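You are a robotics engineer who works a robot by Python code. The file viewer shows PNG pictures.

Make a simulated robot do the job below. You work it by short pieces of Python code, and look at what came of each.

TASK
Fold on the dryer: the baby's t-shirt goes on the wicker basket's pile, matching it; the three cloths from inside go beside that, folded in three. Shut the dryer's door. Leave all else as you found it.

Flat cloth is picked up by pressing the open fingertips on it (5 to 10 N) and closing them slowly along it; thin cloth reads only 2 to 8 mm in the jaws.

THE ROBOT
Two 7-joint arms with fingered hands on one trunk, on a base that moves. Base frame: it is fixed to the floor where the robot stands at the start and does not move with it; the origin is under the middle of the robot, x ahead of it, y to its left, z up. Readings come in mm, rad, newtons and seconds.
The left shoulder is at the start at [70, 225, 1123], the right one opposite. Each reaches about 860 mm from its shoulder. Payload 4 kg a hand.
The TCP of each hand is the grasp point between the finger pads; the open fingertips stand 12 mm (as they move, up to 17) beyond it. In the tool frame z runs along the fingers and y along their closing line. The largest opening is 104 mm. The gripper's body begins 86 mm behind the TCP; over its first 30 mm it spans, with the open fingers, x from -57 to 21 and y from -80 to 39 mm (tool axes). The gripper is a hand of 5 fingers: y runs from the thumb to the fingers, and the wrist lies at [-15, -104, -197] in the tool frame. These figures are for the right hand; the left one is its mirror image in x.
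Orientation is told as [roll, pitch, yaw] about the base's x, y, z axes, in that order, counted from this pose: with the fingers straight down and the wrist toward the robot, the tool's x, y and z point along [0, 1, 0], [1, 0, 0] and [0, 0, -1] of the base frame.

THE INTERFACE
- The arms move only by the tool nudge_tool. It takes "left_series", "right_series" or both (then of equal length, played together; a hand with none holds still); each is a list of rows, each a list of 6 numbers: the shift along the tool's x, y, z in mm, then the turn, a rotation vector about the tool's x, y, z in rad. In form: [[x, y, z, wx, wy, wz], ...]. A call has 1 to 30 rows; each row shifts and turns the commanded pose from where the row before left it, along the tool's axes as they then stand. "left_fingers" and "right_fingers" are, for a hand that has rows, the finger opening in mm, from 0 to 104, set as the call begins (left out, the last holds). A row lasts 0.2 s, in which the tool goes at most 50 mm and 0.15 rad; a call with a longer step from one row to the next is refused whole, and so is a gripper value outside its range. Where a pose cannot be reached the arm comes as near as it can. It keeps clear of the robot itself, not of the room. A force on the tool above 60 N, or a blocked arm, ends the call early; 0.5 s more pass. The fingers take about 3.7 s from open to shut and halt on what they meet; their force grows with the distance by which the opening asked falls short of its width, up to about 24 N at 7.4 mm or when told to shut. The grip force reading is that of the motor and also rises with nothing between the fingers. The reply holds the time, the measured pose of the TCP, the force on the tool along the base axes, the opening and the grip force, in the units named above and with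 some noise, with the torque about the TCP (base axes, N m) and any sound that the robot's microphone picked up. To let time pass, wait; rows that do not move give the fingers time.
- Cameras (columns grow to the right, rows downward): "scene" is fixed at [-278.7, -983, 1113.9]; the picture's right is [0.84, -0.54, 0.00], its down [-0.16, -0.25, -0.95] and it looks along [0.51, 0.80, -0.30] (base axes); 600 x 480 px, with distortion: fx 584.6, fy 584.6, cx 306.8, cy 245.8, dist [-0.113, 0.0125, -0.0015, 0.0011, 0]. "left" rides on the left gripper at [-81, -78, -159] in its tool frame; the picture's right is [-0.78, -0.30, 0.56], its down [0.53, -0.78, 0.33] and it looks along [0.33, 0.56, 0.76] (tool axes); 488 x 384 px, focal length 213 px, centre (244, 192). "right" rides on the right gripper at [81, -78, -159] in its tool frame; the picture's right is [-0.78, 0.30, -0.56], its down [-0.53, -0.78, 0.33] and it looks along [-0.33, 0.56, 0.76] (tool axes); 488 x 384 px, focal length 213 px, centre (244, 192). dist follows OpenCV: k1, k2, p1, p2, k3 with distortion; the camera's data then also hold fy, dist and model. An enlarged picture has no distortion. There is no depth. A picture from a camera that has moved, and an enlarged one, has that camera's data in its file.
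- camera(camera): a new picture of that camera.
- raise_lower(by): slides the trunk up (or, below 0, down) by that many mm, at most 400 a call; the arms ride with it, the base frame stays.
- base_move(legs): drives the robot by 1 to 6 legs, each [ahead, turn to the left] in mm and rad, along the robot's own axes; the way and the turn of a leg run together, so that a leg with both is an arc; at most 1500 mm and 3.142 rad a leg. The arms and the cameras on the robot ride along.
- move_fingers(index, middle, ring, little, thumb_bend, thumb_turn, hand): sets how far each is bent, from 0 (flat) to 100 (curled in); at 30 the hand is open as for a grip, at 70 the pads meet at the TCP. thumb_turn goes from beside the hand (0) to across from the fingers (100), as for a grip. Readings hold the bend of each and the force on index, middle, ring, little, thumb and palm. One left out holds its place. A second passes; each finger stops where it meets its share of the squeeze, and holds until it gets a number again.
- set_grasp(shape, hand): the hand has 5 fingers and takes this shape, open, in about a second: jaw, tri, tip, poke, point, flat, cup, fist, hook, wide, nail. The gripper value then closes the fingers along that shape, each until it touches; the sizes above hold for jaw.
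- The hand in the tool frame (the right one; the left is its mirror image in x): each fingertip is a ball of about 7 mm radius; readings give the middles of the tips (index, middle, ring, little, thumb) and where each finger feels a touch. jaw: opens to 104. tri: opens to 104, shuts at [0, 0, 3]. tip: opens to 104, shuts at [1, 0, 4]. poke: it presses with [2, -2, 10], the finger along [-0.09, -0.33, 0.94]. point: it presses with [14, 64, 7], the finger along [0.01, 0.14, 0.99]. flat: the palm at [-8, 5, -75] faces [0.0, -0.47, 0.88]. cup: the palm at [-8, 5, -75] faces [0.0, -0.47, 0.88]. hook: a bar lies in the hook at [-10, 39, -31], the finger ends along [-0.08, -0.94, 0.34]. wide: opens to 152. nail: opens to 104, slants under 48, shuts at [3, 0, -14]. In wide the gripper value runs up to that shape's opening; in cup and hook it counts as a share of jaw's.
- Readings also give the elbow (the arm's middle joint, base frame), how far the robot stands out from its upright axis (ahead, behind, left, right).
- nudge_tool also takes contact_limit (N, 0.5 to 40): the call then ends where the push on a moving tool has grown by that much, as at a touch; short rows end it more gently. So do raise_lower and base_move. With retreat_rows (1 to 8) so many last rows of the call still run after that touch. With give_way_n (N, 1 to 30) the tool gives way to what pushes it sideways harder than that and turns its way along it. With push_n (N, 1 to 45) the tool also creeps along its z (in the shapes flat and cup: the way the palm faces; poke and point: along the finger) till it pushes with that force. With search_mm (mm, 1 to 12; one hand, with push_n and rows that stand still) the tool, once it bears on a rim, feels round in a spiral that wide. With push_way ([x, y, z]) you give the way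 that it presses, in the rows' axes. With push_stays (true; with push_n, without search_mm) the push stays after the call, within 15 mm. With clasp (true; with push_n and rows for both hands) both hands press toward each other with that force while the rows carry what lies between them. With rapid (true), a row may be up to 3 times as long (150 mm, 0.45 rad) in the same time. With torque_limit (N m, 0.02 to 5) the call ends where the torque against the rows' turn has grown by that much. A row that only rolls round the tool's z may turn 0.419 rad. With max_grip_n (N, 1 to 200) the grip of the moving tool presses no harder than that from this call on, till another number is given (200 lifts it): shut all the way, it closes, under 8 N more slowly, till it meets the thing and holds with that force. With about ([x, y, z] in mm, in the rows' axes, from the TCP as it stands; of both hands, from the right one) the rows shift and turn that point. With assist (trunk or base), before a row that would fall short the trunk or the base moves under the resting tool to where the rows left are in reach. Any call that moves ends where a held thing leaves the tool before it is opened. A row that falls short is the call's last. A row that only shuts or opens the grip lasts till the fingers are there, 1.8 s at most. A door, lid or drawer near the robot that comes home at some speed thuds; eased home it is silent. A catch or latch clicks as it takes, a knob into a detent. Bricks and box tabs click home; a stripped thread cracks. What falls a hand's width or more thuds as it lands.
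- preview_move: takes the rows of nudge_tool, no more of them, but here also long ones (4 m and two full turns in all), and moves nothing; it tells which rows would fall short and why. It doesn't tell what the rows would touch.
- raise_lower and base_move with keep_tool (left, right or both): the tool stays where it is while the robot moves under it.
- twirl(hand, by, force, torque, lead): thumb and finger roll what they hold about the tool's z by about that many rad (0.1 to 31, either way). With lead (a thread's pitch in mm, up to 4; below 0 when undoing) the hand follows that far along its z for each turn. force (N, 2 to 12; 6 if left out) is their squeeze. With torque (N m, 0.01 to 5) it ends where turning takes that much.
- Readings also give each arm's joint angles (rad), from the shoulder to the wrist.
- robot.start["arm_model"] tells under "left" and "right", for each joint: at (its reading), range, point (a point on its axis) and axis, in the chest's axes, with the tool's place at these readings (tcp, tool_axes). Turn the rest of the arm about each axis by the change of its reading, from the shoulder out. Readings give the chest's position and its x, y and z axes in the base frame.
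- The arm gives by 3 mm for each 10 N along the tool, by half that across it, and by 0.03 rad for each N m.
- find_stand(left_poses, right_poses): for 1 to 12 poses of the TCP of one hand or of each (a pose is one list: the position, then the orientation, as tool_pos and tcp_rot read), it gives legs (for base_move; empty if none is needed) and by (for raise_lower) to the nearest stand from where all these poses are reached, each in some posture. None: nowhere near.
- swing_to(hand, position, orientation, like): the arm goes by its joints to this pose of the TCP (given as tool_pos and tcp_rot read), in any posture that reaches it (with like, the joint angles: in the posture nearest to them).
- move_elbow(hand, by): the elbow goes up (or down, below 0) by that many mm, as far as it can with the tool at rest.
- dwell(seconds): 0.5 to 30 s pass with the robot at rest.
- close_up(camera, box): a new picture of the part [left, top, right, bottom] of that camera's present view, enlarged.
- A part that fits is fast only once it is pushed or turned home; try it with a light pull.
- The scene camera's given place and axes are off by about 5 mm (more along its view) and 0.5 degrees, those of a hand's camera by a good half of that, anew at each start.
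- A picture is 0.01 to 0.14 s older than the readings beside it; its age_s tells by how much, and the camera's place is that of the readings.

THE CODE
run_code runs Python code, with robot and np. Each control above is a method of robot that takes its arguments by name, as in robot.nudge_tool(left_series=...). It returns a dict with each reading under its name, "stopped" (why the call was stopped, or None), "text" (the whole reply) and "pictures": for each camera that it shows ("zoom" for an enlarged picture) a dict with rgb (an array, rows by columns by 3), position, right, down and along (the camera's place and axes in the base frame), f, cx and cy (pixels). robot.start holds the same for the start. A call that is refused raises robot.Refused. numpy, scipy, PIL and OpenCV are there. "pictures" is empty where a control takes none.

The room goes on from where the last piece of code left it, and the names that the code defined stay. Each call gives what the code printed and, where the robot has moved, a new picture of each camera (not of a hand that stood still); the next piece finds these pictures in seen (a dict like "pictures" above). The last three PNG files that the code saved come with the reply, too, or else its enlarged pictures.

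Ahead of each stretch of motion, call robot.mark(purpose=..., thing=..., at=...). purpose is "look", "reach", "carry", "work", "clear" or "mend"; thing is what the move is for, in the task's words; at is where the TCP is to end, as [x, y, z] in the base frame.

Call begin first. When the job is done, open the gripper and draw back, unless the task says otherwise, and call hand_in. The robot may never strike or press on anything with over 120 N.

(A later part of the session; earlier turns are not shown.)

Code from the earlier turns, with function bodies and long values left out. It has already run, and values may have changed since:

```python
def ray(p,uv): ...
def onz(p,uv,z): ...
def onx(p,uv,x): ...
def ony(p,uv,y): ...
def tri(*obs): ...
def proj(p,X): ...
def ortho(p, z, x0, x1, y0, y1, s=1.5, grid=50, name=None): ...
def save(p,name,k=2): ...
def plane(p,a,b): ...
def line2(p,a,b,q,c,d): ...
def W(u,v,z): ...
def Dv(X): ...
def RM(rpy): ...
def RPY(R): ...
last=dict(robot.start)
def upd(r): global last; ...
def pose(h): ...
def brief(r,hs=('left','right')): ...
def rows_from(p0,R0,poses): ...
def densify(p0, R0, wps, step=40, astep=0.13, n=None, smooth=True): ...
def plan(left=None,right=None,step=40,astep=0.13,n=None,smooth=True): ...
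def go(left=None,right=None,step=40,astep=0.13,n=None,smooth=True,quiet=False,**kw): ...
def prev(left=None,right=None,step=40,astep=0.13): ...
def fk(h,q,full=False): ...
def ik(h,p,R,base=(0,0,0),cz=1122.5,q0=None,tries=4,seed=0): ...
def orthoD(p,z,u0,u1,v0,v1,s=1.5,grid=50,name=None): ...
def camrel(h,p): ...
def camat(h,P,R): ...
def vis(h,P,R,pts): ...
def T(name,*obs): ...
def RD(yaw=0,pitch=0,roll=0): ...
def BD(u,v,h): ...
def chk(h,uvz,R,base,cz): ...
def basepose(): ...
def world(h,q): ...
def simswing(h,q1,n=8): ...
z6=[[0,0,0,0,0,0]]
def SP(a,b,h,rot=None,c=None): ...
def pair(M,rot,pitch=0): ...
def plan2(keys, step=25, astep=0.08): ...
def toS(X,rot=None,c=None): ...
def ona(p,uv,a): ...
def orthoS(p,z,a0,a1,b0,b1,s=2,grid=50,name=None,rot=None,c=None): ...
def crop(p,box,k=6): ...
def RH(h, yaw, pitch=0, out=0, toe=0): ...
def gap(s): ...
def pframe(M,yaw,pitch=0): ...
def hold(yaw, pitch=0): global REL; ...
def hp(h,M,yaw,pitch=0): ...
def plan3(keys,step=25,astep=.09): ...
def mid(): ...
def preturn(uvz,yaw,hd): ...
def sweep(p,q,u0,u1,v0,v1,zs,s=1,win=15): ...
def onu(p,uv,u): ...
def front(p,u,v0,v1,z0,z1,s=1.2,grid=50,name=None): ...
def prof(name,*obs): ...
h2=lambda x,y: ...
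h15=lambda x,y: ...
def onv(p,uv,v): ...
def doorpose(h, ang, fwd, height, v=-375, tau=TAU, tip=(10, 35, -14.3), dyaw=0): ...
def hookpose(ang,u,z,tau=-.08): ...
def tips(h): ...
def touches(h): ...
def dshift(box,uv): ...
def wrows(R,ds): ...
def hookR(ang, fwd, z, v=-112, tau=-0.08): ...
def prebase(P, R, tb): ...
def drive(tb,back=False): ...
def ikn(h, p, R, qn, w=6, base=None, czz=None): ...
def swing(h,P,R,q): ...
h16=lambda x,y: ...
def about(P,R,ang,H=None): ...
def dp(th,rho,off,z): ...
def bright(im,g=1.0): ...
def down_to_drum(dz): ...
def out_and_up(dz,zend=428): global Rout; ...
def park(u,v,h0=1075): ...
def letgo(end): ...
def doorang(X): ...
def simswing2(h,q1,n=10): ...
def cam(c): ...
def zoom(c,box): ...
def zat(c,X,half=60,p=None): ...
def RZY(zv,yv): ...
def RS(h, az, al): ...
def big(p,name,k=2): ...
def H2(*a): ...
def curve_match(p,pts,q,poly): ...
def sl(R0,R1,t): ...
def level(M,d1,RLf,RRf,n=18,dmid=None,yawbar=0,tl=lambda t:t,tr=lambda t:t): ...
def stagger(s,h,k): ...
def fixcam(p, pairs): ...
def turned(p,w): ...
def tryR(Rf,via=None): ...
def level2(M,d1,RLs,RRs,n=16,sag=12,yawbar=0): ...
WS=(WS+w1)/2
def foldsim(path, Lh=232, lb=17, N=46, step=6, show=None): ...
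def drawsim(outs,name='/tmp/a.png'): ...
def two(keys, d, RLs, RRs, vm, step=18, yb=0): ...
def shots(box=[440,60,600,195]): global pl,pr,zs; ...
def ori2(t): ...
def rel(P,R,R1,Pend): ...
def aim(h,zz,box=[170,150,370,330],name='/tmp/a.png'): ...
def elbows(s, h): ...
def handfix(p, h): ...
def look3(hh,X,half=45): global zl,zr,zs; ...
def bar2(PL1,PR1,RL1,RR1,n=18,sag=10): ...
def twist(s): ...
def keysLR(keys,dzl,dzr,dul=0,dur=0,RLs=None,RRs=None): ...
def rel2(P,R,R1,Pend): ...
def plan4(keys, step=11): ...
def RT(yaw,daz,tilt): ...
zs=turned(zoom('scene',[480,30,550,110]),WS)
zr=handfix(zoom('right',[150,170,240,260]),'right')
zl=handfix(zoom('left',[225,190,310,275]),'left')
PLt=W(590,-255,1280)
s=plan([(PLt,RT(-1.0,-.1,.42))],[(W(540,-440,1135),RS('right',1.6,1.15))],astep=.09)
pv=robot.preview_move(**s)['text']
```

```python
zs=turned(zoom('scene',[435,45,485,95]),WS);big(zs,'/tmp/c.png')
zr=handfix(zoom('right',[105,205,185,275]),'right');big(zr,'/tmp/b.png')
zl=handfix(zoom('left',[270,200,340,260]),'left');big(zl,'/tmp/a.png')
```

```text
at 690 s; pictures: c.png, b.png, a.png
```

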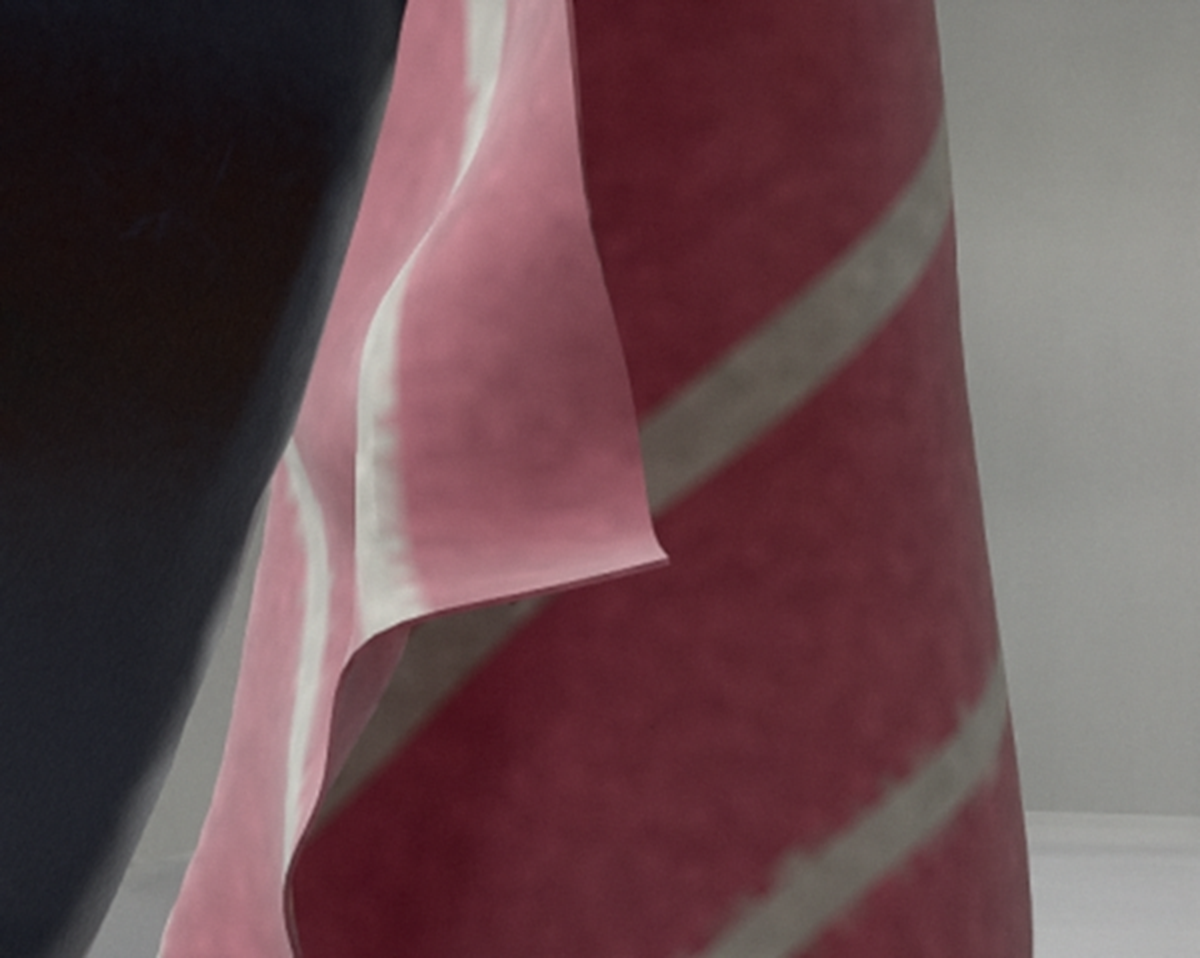

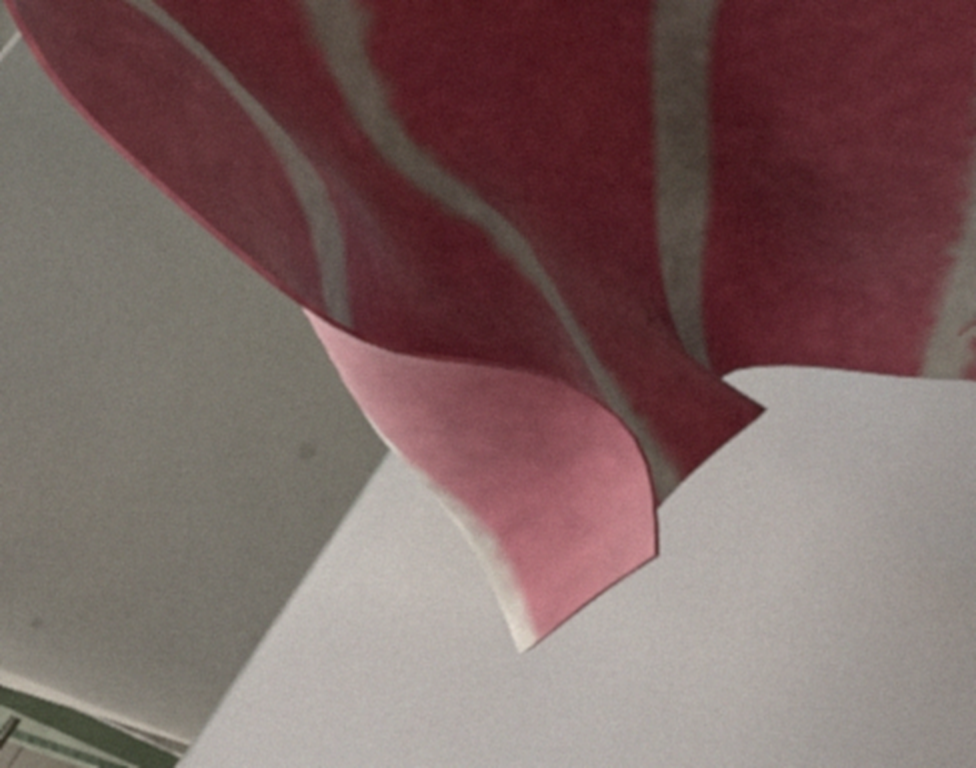

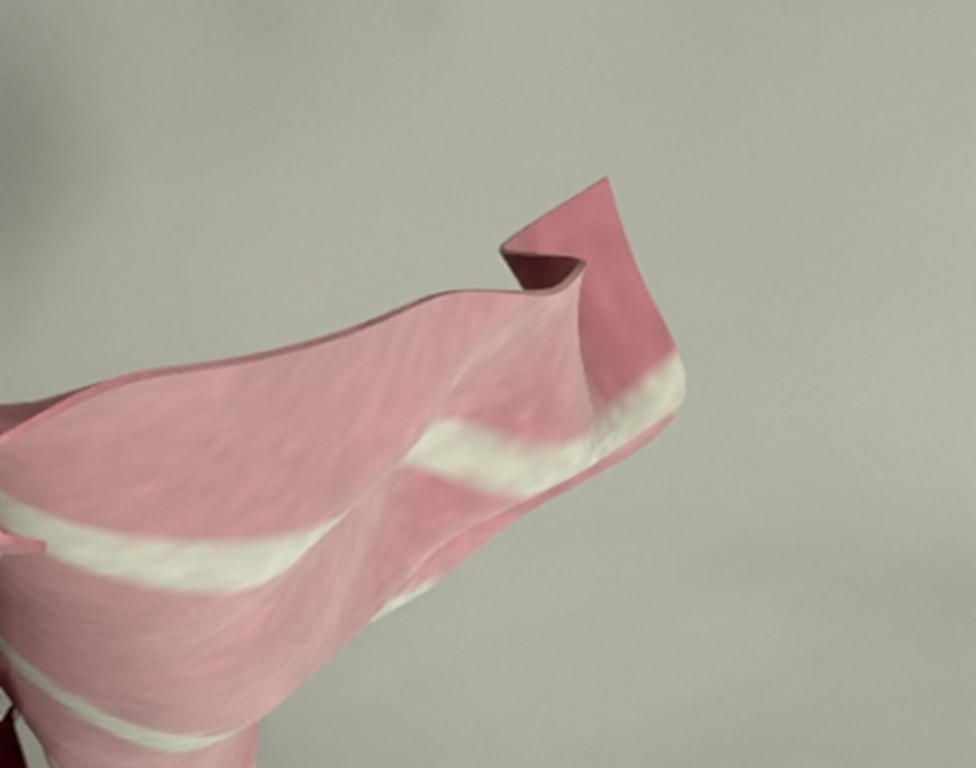

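```python
T('E tip',(zl,H2(607,177)),(zr,H2(657,555)),(zs,H2(667,560)))
T('E s1 end',(zl,H2(682,380)),(zr,H2(525,650)),(zs,H2(385,625)))
print('edge');curve_match(zr,[(650,480),(615,415),(560,382),(480,364),(380,348),(300,305),(200,220),(100,130)],zl,[(607,177),(550,215),(502,248),(545,257),(585,263),(560,288),(520,292),(450,292),(350,330),(200,362),(100,385),(0,415)])
print('edge s');curve_match(zs,[(648,500),(635,400),(600,260),(582,150),(570,10)],zr,[(657,555),(655,500),(650,480),(615,415),(560,382),(480,364),(380,348),(300,305),(200,220),(100,130)])
print(tips('right')[[0,1,4]]);T('thumb',(zs if False else turned(zoom('scene',[505,40,555,90]),WS),(0,0)),(zl,(0,0))) if False else None
```

```text
E tip D [ 511.7 -314.2 1110. ] [1.6, 1.8, 1.7]
E s1 end D [ 500.  -290.2 1103.6] [1.6, 1.8, 1.4]
edge
(650, 480) [ 519.1 -302.1 1107.2] [0.0, 0.0]
(615, 415) [ 522.9 -303.2 1116.5] [0.0, 0.0]
(560, 382) [ 522.7 -302.6 1124.6] [0.0, 0.0]
(480, 364) [ 520.8 -297.9 1131.8] [0.0, 0.0]
(380, 348) [ 517.6 -296.  1142. ] [0.5, 0.5]
(300, 305) [ 518.  -294.3 1151.5] [1.1, 1.1]
(200, 220) [ 519.9 -292.1 1165.1] [0.6, 0.6]
(100, 130) [ 522.  -290.  1178.4] [0.0, 0.0]
edge s
(648, 500) [ 520.7 -307.4 1116.7] [0.0, 0.0]
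(635, 400) [ 522.1 -304.2 1126.3] [0.0, 0.0]
(600, 260) [ 517.8 -301.7 1139.7] [0.0, 0.0]
(582, 150) [ 515.9 -300.  1150. ] [0.1, 0.1]
(570, 10) [ 518.1 -295.8 1163.5] [0.1, 0.1]
[[ 558.8 -432.9 1141.9]
 [ 559.  -439.7 1125.7]
 [ 519.9 -437.9 1133.7]]
at 690 s; pictures: none, as the robot has not moved
```

```python
R=RS('right',1.82,1.2);Pt=W(509,-301,1121)
s=plan(right=[(W(522,-355,1138),R),(W(515,-325,1128),R),(Pt,R)],step=16,astep=.08)
s2=dict(s);s2['left_series']=z6*len(s['right_series'])
pv=robot.preview_move(**s)['text'];print(pv[:40],gap(s2).min());elbows(s,'right')
if pv.startswith('every') and gap(s2).min()>10:
    r=upd(robot.nudge_tool(**s,right_fingers=29));brief(r,['right']);print(tips('right')[[0,1,4]])
    look3('right',W(510,-305,1120),36)
```

```text
every row is in reach
right fingertips a 128.0
right margin 0.43 err 0.0 lowest elbow 1216 end q [ 1.42  0.72 -1.64  1.97  0.57 -0.28  2.22] [ 369. -807. 1216.]
t 692.5 stopped None
right [ 555.8 -201.1 1119.9] D [ 508.7 -300.9 1119.9] [ 1.19  -0.002  0.436] F [1.0, -0.4, 3.2] open 28.6 grip 0.0 ff [0.0, 0.0, 0.0, 0.0, 0.1, 0.0] elb [512.0, -724.0, 1209.0]
[[ 527.6 -289.3 1126.9]
 [ 529.9 -295.  1110. ]
 [ 485.8 -303.8 1118.3]]
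at 693 s; pictures: scene, right, c.png, b.png, a.png
```

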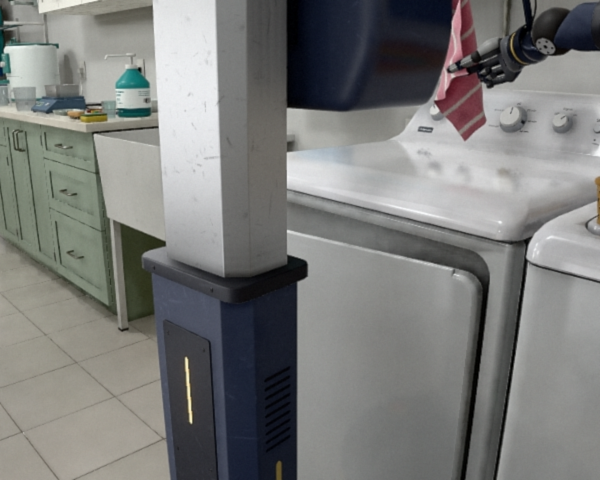

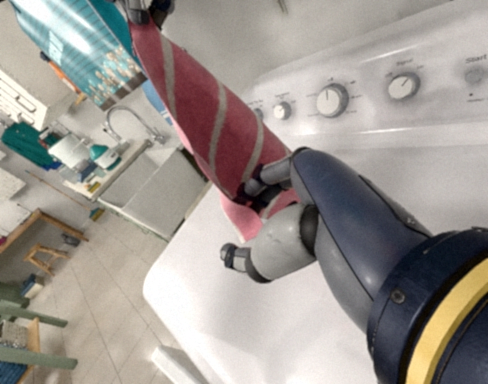

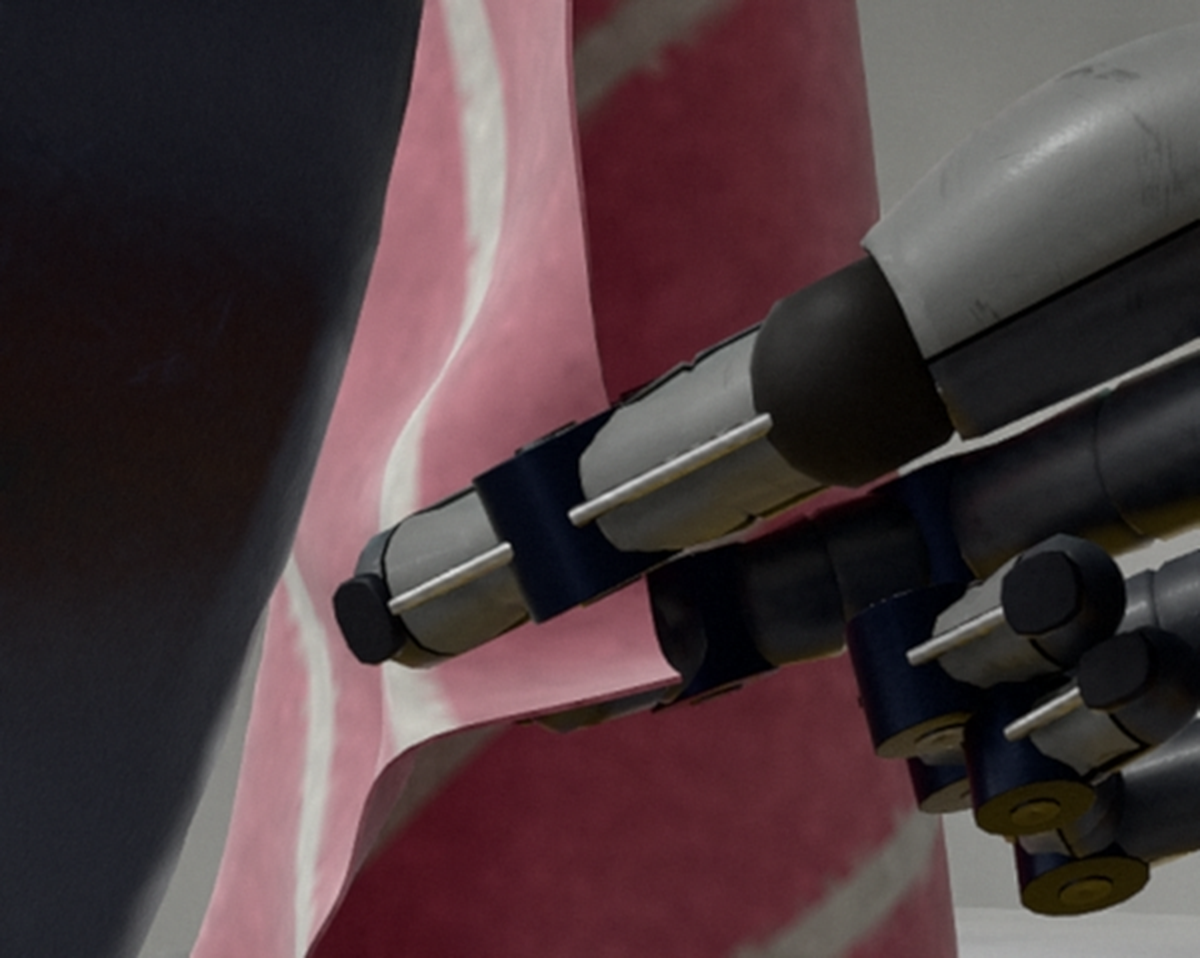

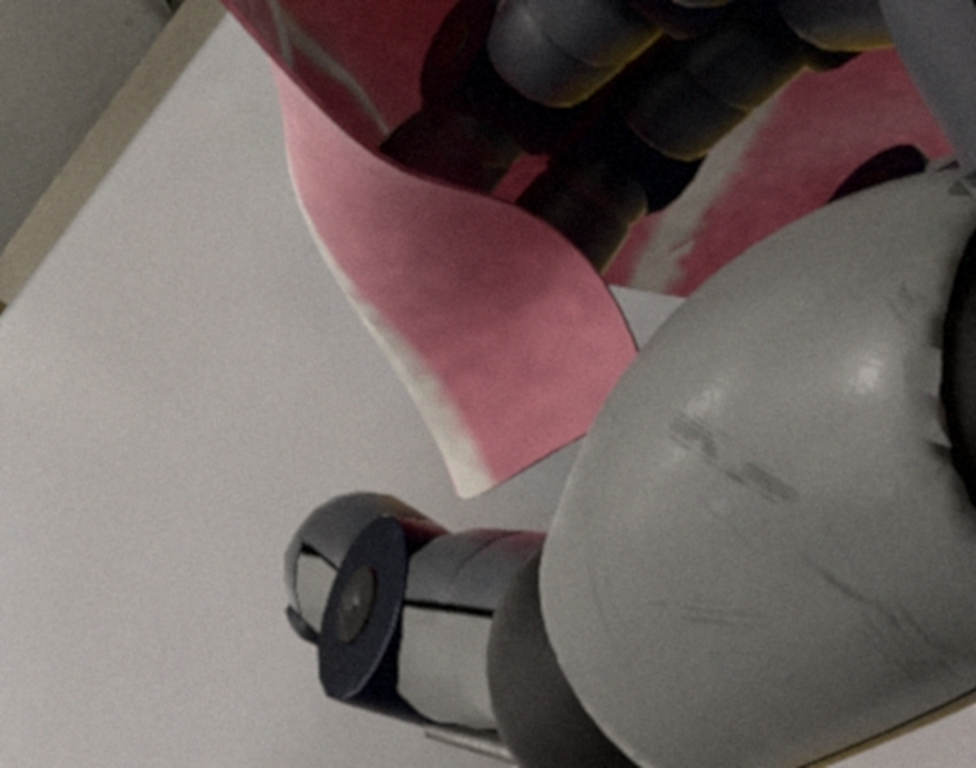

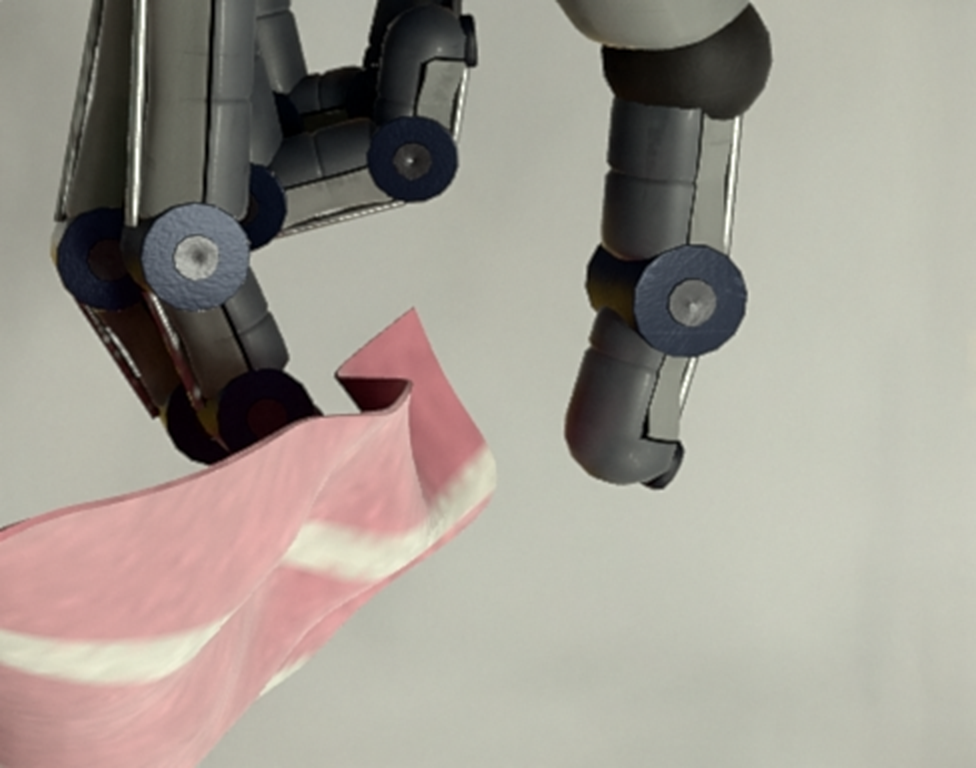

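```python
r=upd(robot.nudge_tool(right_series=[[0,0,-2,0,0,0]]+z6*4,right_fingers=0,max_grip_n=14));brief(r,['right']);print(tips('right')[[0,1,4]])
look3('right',W(510,-305,1120),36)
print(np.linalg.norm(pose('left')[0]-pose('right')[0]))
M=W(640,-350,1200)
for yl in(-1.35,):
    s=level2(M,196,[(1,RH('left',yl,-.1,0))],[(1,RH('right',.1,-.1,.4))],n=16,sag=8)
    print(gap(s));print(twist(s));print(robot.preview_move(**s)['text'][:100]);elbows(s,'right');elbows(s,'left')
```

```text
t 694.3 stopped None
right [ 556.4 -202.4 1120.6] D [ 509.1 -302.3 1120.6] [1.19  0.    0.436] F [1.8, 1.3, 2.8] open 0.0 grip 0.1 ff [0.0, 0.0, 0.0, 0.0, 0.0, 0.0] elb [511.0, -725.0, 1210.0]
[[ 512.1 -292.5 1128.3]
 [ 513.4 -299.1 1110. ]
 [ 498.9 -301.  1120. ]]
184.75762501179756
[130. 129. 127. 124. 121. 118. 116. 115. 114. 114. 115. 116. 118. 120. 123. 125.]
(array([-74., -75., -75., -75., -74., -73., -71., -70., -68., -67., -67., -67., -67., -68., -70., -72., -74.]), array([-0.51, -0.49, -0.44, -0.38, -0.32, -0.24, -0.15, -0.05,  0.05,  0.15,  0.24,  0.33,  0.41,  0.48,  0.54,  0.58,  0.61]))
every row is in reach
left fingertips at the last pose, as now bent (base frame): [[669.0, -134.0, 1
right margin 0.53 err 0.0 lowest elbow 1217 end q [ 1.74  0.73 -1.47  1.69  1.27 -1.06  1.17] [ 367. -808. 1300.]
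left margin 0.16 err 0.0 lowest elbow 1281 end q [ 1.63  0.39 -1.17  0.89  1.94 -1.48 -0.9 ] [ 348.  -43. 1281.]
at 696 s; pictures: scene, right, c.png, b.png, a.png
```

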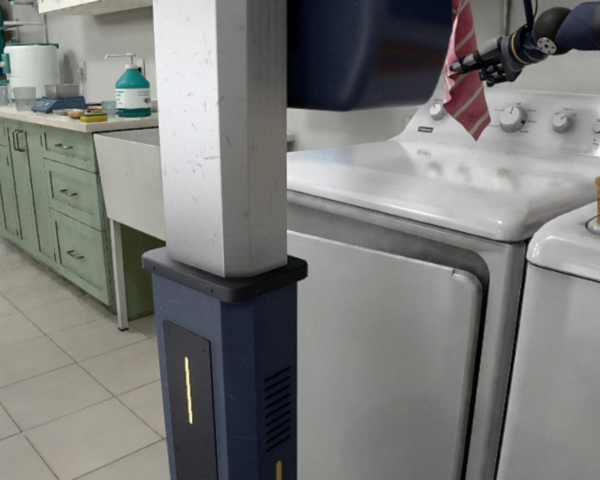

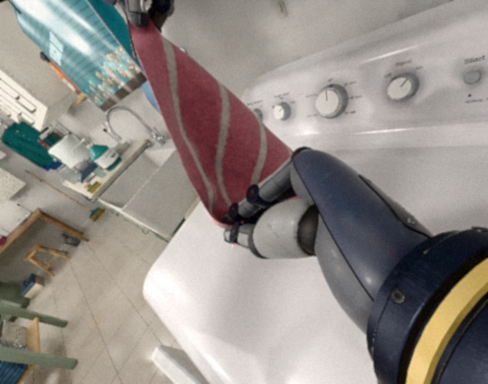

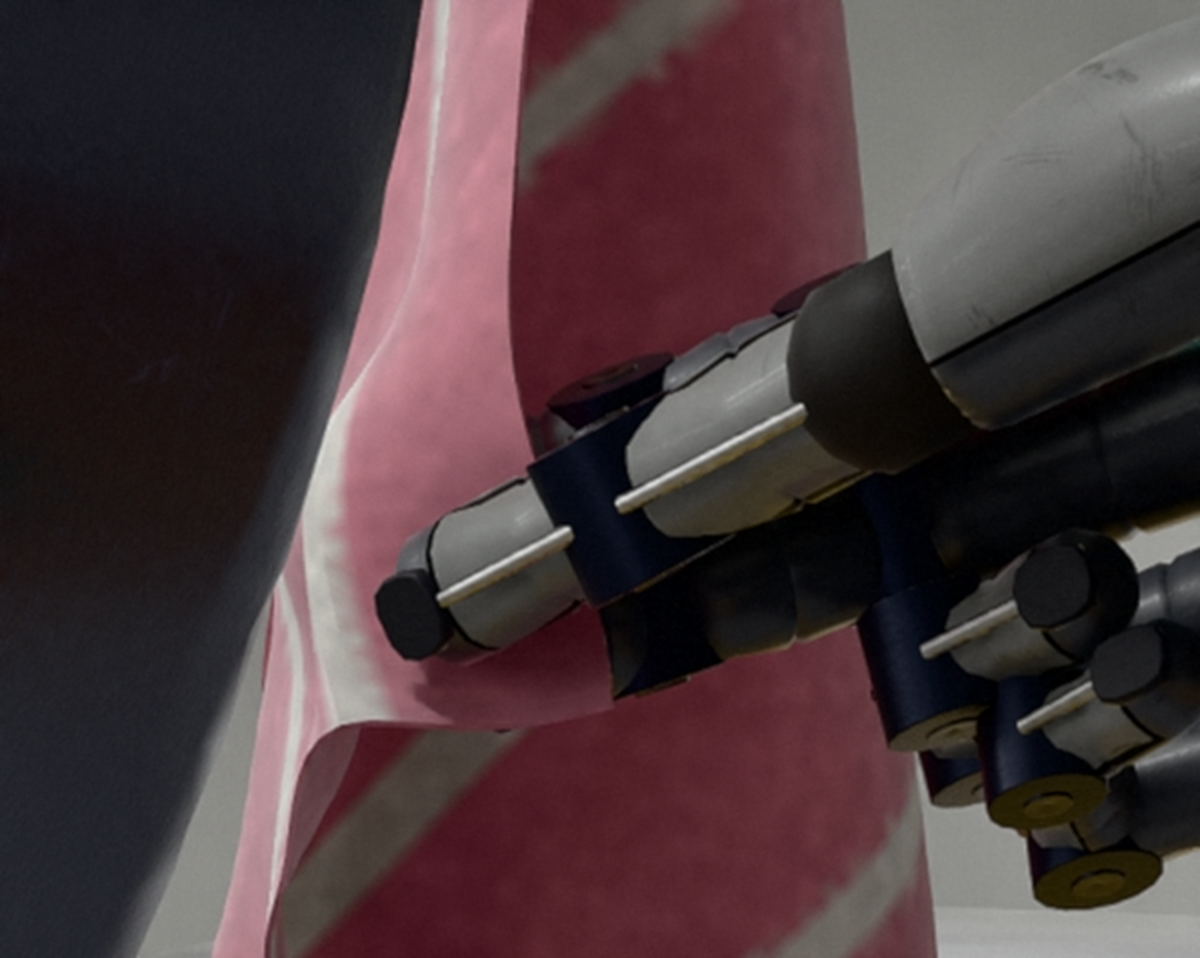

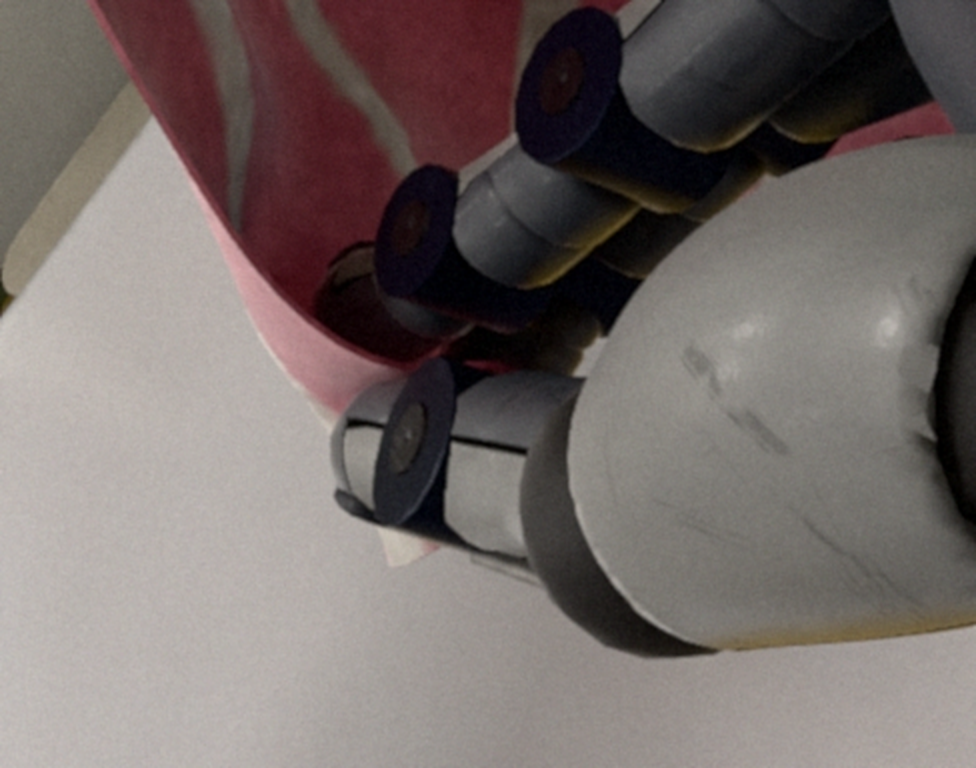

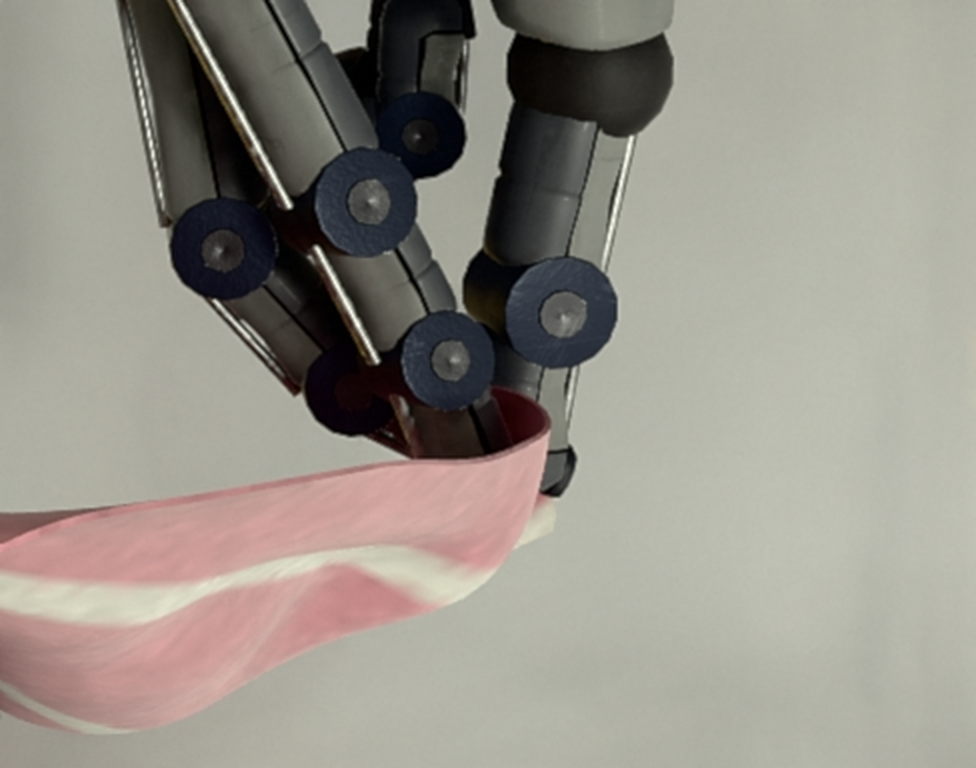

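```python
r=upd(robot.dwell(seconds=.5));brief(r);print(last['right_fingertips'],last['left_fingertips'])
```

```text
t 699.1 stopped None
left [ 627.1 -141.6 1280. ] D [ 589.8 -255.7 1280. ] [-0.34   0.257 -0.862] F [1.0, 0.0, 0.8] open 0.0 grip 13.6 ff [0.0, 0.0, 0.0, 0.0, 0.0, 0.0] elb [370.0, -38.0, 1351.0]
right [ 556.4 -202.4 1120.6] D [ 509.1 -302.3 1120.6] [1.19  0.    0.436] F [1.9, 1.3, 2.8] open 0.0 grip 14.1 ff [0.0, 0.0, 0.0, 0.0, 0.0, 0.1] elb [511.0, -725.0, 1210.0]
[[9.4, 1.8, 4.9], [-7.5, 0.3, 3.8], [-24.8, -3.4, -65.1], [-36.3, -5.3, -69.3], [2.3, -7.7, 3.9]] [[-8.7, 2.9, 4.3], [13.3, 1.8, 4.9], [24.8, -4.7, -66.0], [36.6, -6.7, -70.3], [1.1, -4.8, 2.9]]
at 699 s; pictures: scene
```

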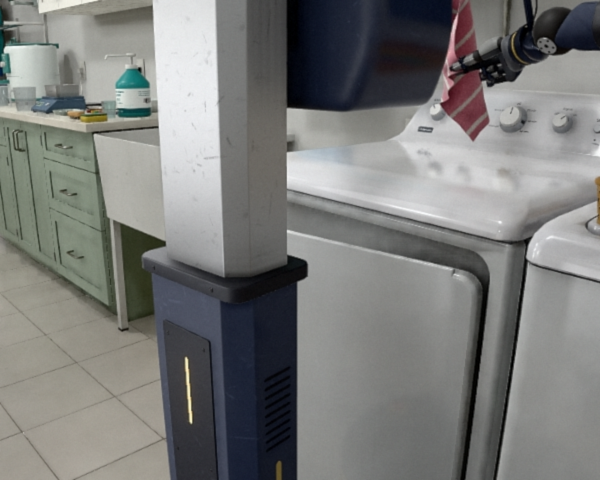

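```python
M=W(645,-350,1200)
s=level2(M,198,[(1,RH('left',-1.3,-.1,0))],[(1,RH('right',.1,-.1,.4))],n=17,sag=8)
pv=robot.preview_move(**s)['text'];print(pv[:30],gap(s).min())
if pv.startswith('every') and gap(s).min()>10:
    robot.mark(purpose='work',thing='pink cloth',at=list(M))
    r=upd(robot.nudge_tool(**s));brief(r)
    zs=turned(zoom('scene',[440,10,590,160]),WS);big(zs,'/tmp/c.png')
    zr=handfix(zoom('right',[30,125,260,305]),'right');big(zr,'/tmp/b.png')
    zl=handfix(zoom('left',[180,50,410,290]),'left');big(zl,'/tmp/a.png')
```

```text
every row is in reach
left fin 116.0
t 704.4 stopped None
left [ 680.7 -127.6 1200.4] D [ 645.1 -251.9 1200.4] [ 0.    -0.096 -1.108] F [-0.7, -5.0, 3.7] open 0.0 grip 14.7 ff [0.0, 0.0, 0.1, 0.1, 0.1, 0.1] elb [350.0, 23.0, 1277.0]
right [ 717.6 -320.2 1199.8] D [ 645.6 -448.  1199.8] [ 0.403 -0.103  0.288] F [0.1, 2.0, 0.9] open 0.0 grip 13.9 ff [0.0, 0.0, 0.0, 0.1, 0.1, 0.0] elb [479.0, -713.0, 1408.0]
at 706 s; pictures: scene, right, left, c.png, b.png, a.png
```

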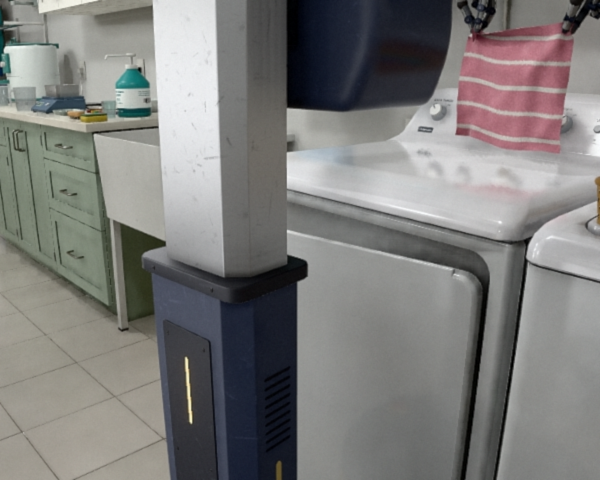

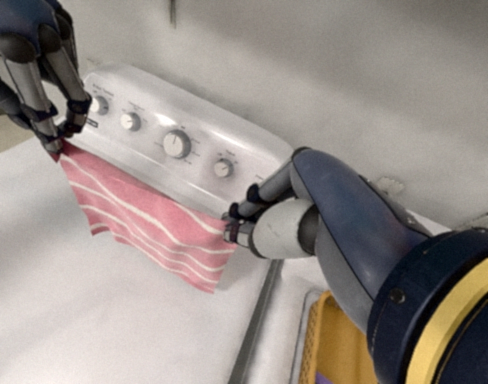

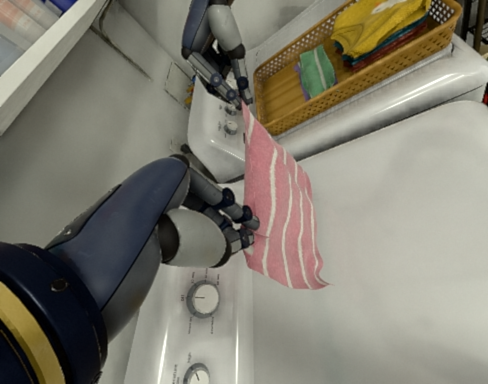

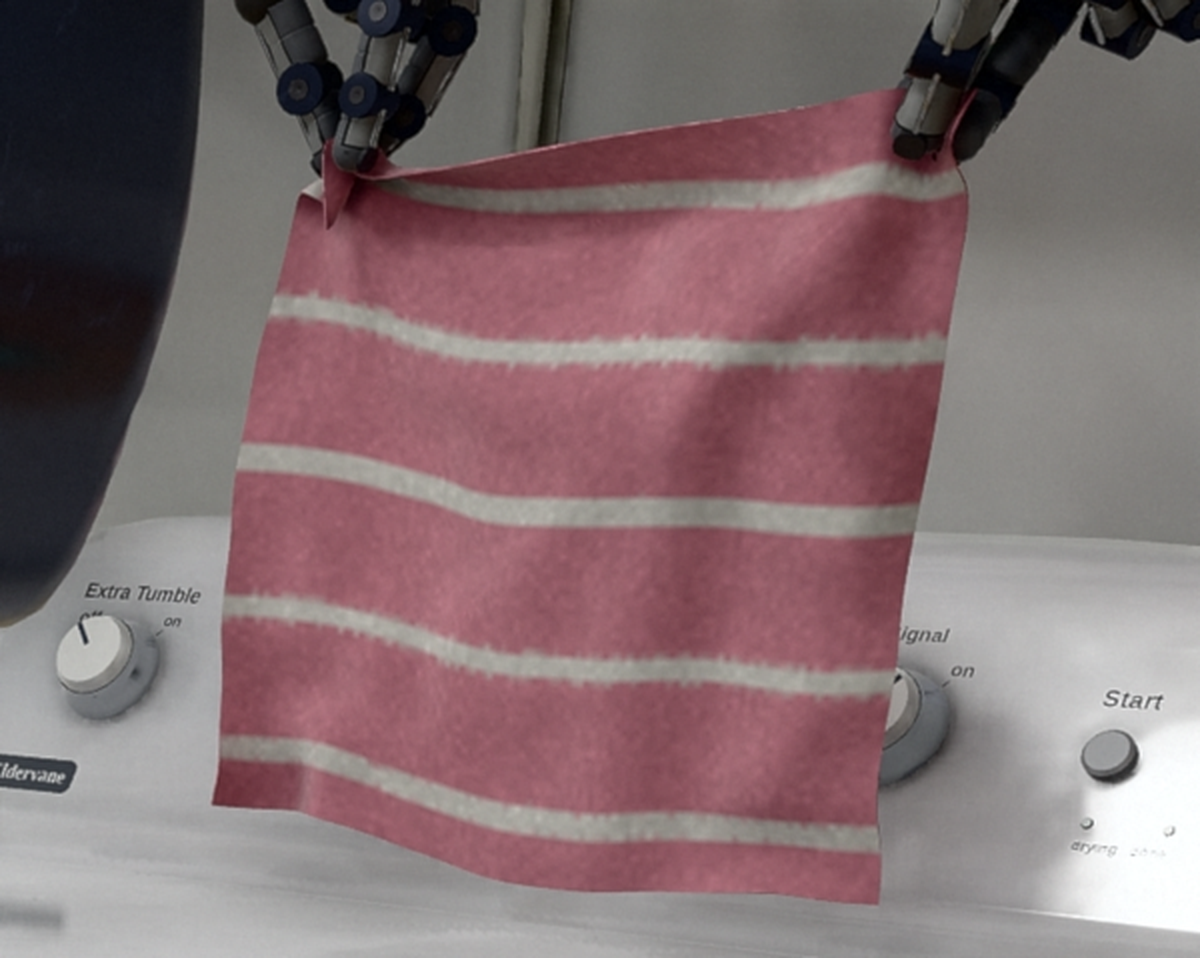

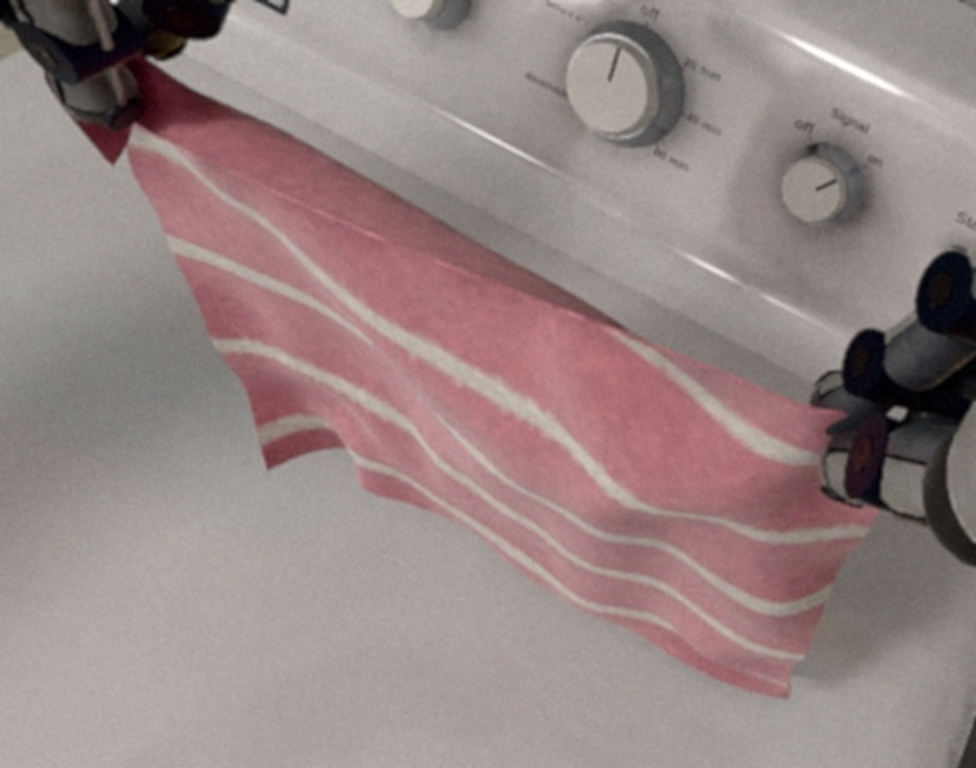

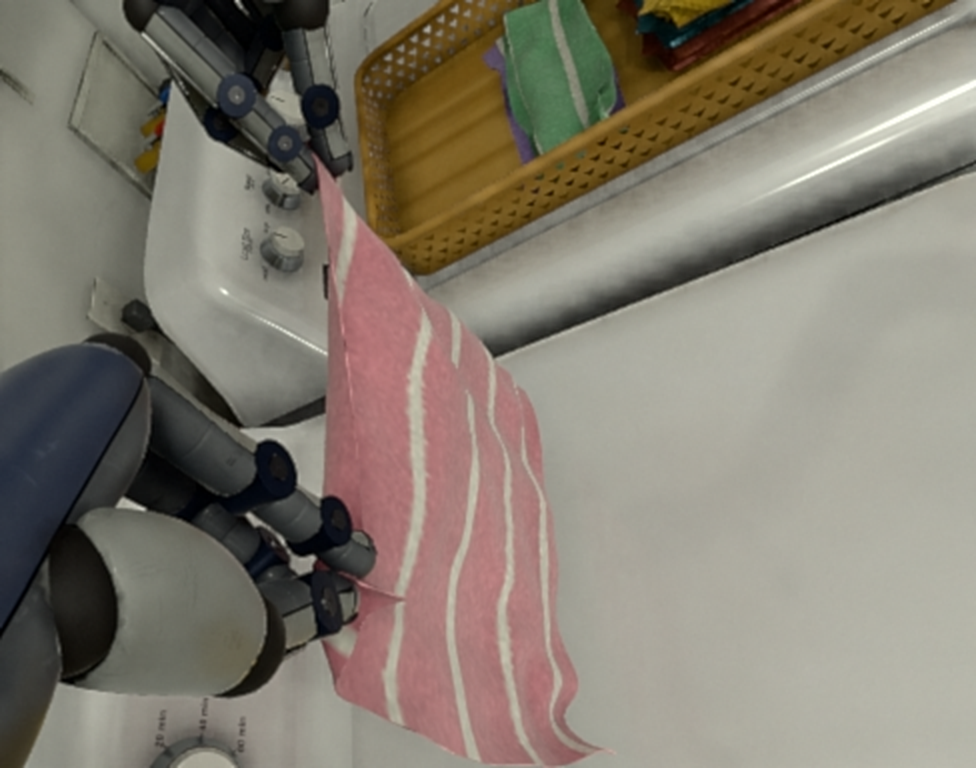

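```python
T('left bottom',(zs,H2(213,804)),(zl,H2(615,753)),(zr,H2(267,469)))
T('right bottom',(zs,H2(878,904)),(zr,H2(789,698)))
T('L s5',(zs,H2(220,749)),(zr,H2(260,440)))
T('L s4',(zs,H2(224,608)),(zl,H2(538,762)),(zr,H2(214,346)))
T('L s3',(zs,H2(239,458)),(zl,H2(472,757)),(zr,H2(170,245)))
T('L s2',(zs,H2(272,308)),(zl,H2(398,722)),(zr,H2(131,136)))
T('R s4',(zs,H2(890,682)),(zr,H2(803,657)))
T('R s3',(zs,H2(915,519)),(zr,H2(828,595)))
T('R s2',(zs,H2(945,348)),(zr,H2(866,531)))
print('bottom');curve_match(zs,[(300,812),(400,846),(500,880),(600,890),(750,893)],zr,[(267,469),(300,456),(345,449),(358,475),(365,490),(430,512),(500,555),(575,603),(640,633),(700,668),(750,690),(789,698)])
```

```text
left bottom D [ 633.6 -228.5  983.7] [1.7, 2.3, 0.7]
right bottom D [ 650.4 -458.5  970.5] [0.6, 0.6]
L s5 D [ 637.4 -229.3 1003.2] [0.3, 0.3]
L s4 D [ 646.7 -219.2 1050.5] [1.1, 1.0, 0.4]
L s3 D [ 652.6 -217.2 1100.7] [1.0, 1.1, 0.8]
L s2 D [ 655.2 -223.6 1149.7] [1.6, 1.8, 0.7]
R s4 D [ 646.7 -455.1 1038. ] [0.2, 0.2]
R s3 D [ 652.5 -453.5 1085.9] [0.6, 0.6]
R s2 D [ 654.5 -454.8 1135.2] [0.6, 0.6]
bottom
(300, 812) [ 650.2 -254.9  982.6] [0.1, 0.1]
(400, 846) [ 649.7 -294.7  974.3] [0.1, 0.1]
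(500, 880) [ 648.4 -333.8  966.4] [0.2, 0.2]
(600, 890) [ 646.6 -369.8  966.7] [0.2, 0.2]
(750, 893) [ 645.  -420.4  970.7] [0.3, 0.3]
at 706 s; pictures: none, as the robot has not moved
```

```python
du=0;vm=-350;d=195
RLf=RH('left',-1.3,-.1,0);RRf=RH('right',.1,-.1,.4)
L,Rr=keysLR([(643,1175),(630,1146),(585,1138),(560,1122),(540,1100),(532,1089)],-11,1)
s=plan(L,Rr,step=14);pv=robot.preview_move(**s)['text'];print(pv[:30],gap(s).min(),len(s['left_series']));elbows(s,'right');elbows(s,'left')
if pv.startswith('every') and gap(s).min()>10:
    robot.mark(purpose='work',thing='pink cloth',at=list((L[-1][0]+Rr[-1][0])/2))
    r=upd(robot.nudge_tool(**s));brief(r)
    shots([410,40,590,210])
```

```text
every row is in reach
left fin 123.0 14
right margin 0.29 err 0.0 lowest elbow 1388 end q [ 2.16  0.73 -2.28  2.16  0.85 -0.7   1.97] [ 331. -816. 1388.]
left margin 0.56 err 0.0 lowest elbow 1174 end q [ 1.21  0.72 -1.02  1.63  1.73 -1.26 -0.6 ] [ 274.   47. 1174.]
t 709.4 stopped None
left [ 569.9 -148.6 1078. ] D [ 532.3 -252.  1078. ] [ 0.    -0.106 -1.112] F [2.2, -1.8, 3.3] open 0.0 grip 14.2 ff [0.0, 0.0, 0.1, 0.0, 0.1, 0.0] elb [256.0, 106.0, 1200.0]
right [ 606.3 -341.  1090.4] D [ 532.3 -447.8 1090.4] [ 0.403 -0.106  0.286] F [-0.1, 0.6, 1.2] open 0.0 grip 14.7 ff [0.0, 0.0, 0.1, 0.0, 0.0, 0.1] elb [483.0, -755.0, 1357.0]
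at 710 s; pictures: scene, right, left, c.png, a.png, b.png
```

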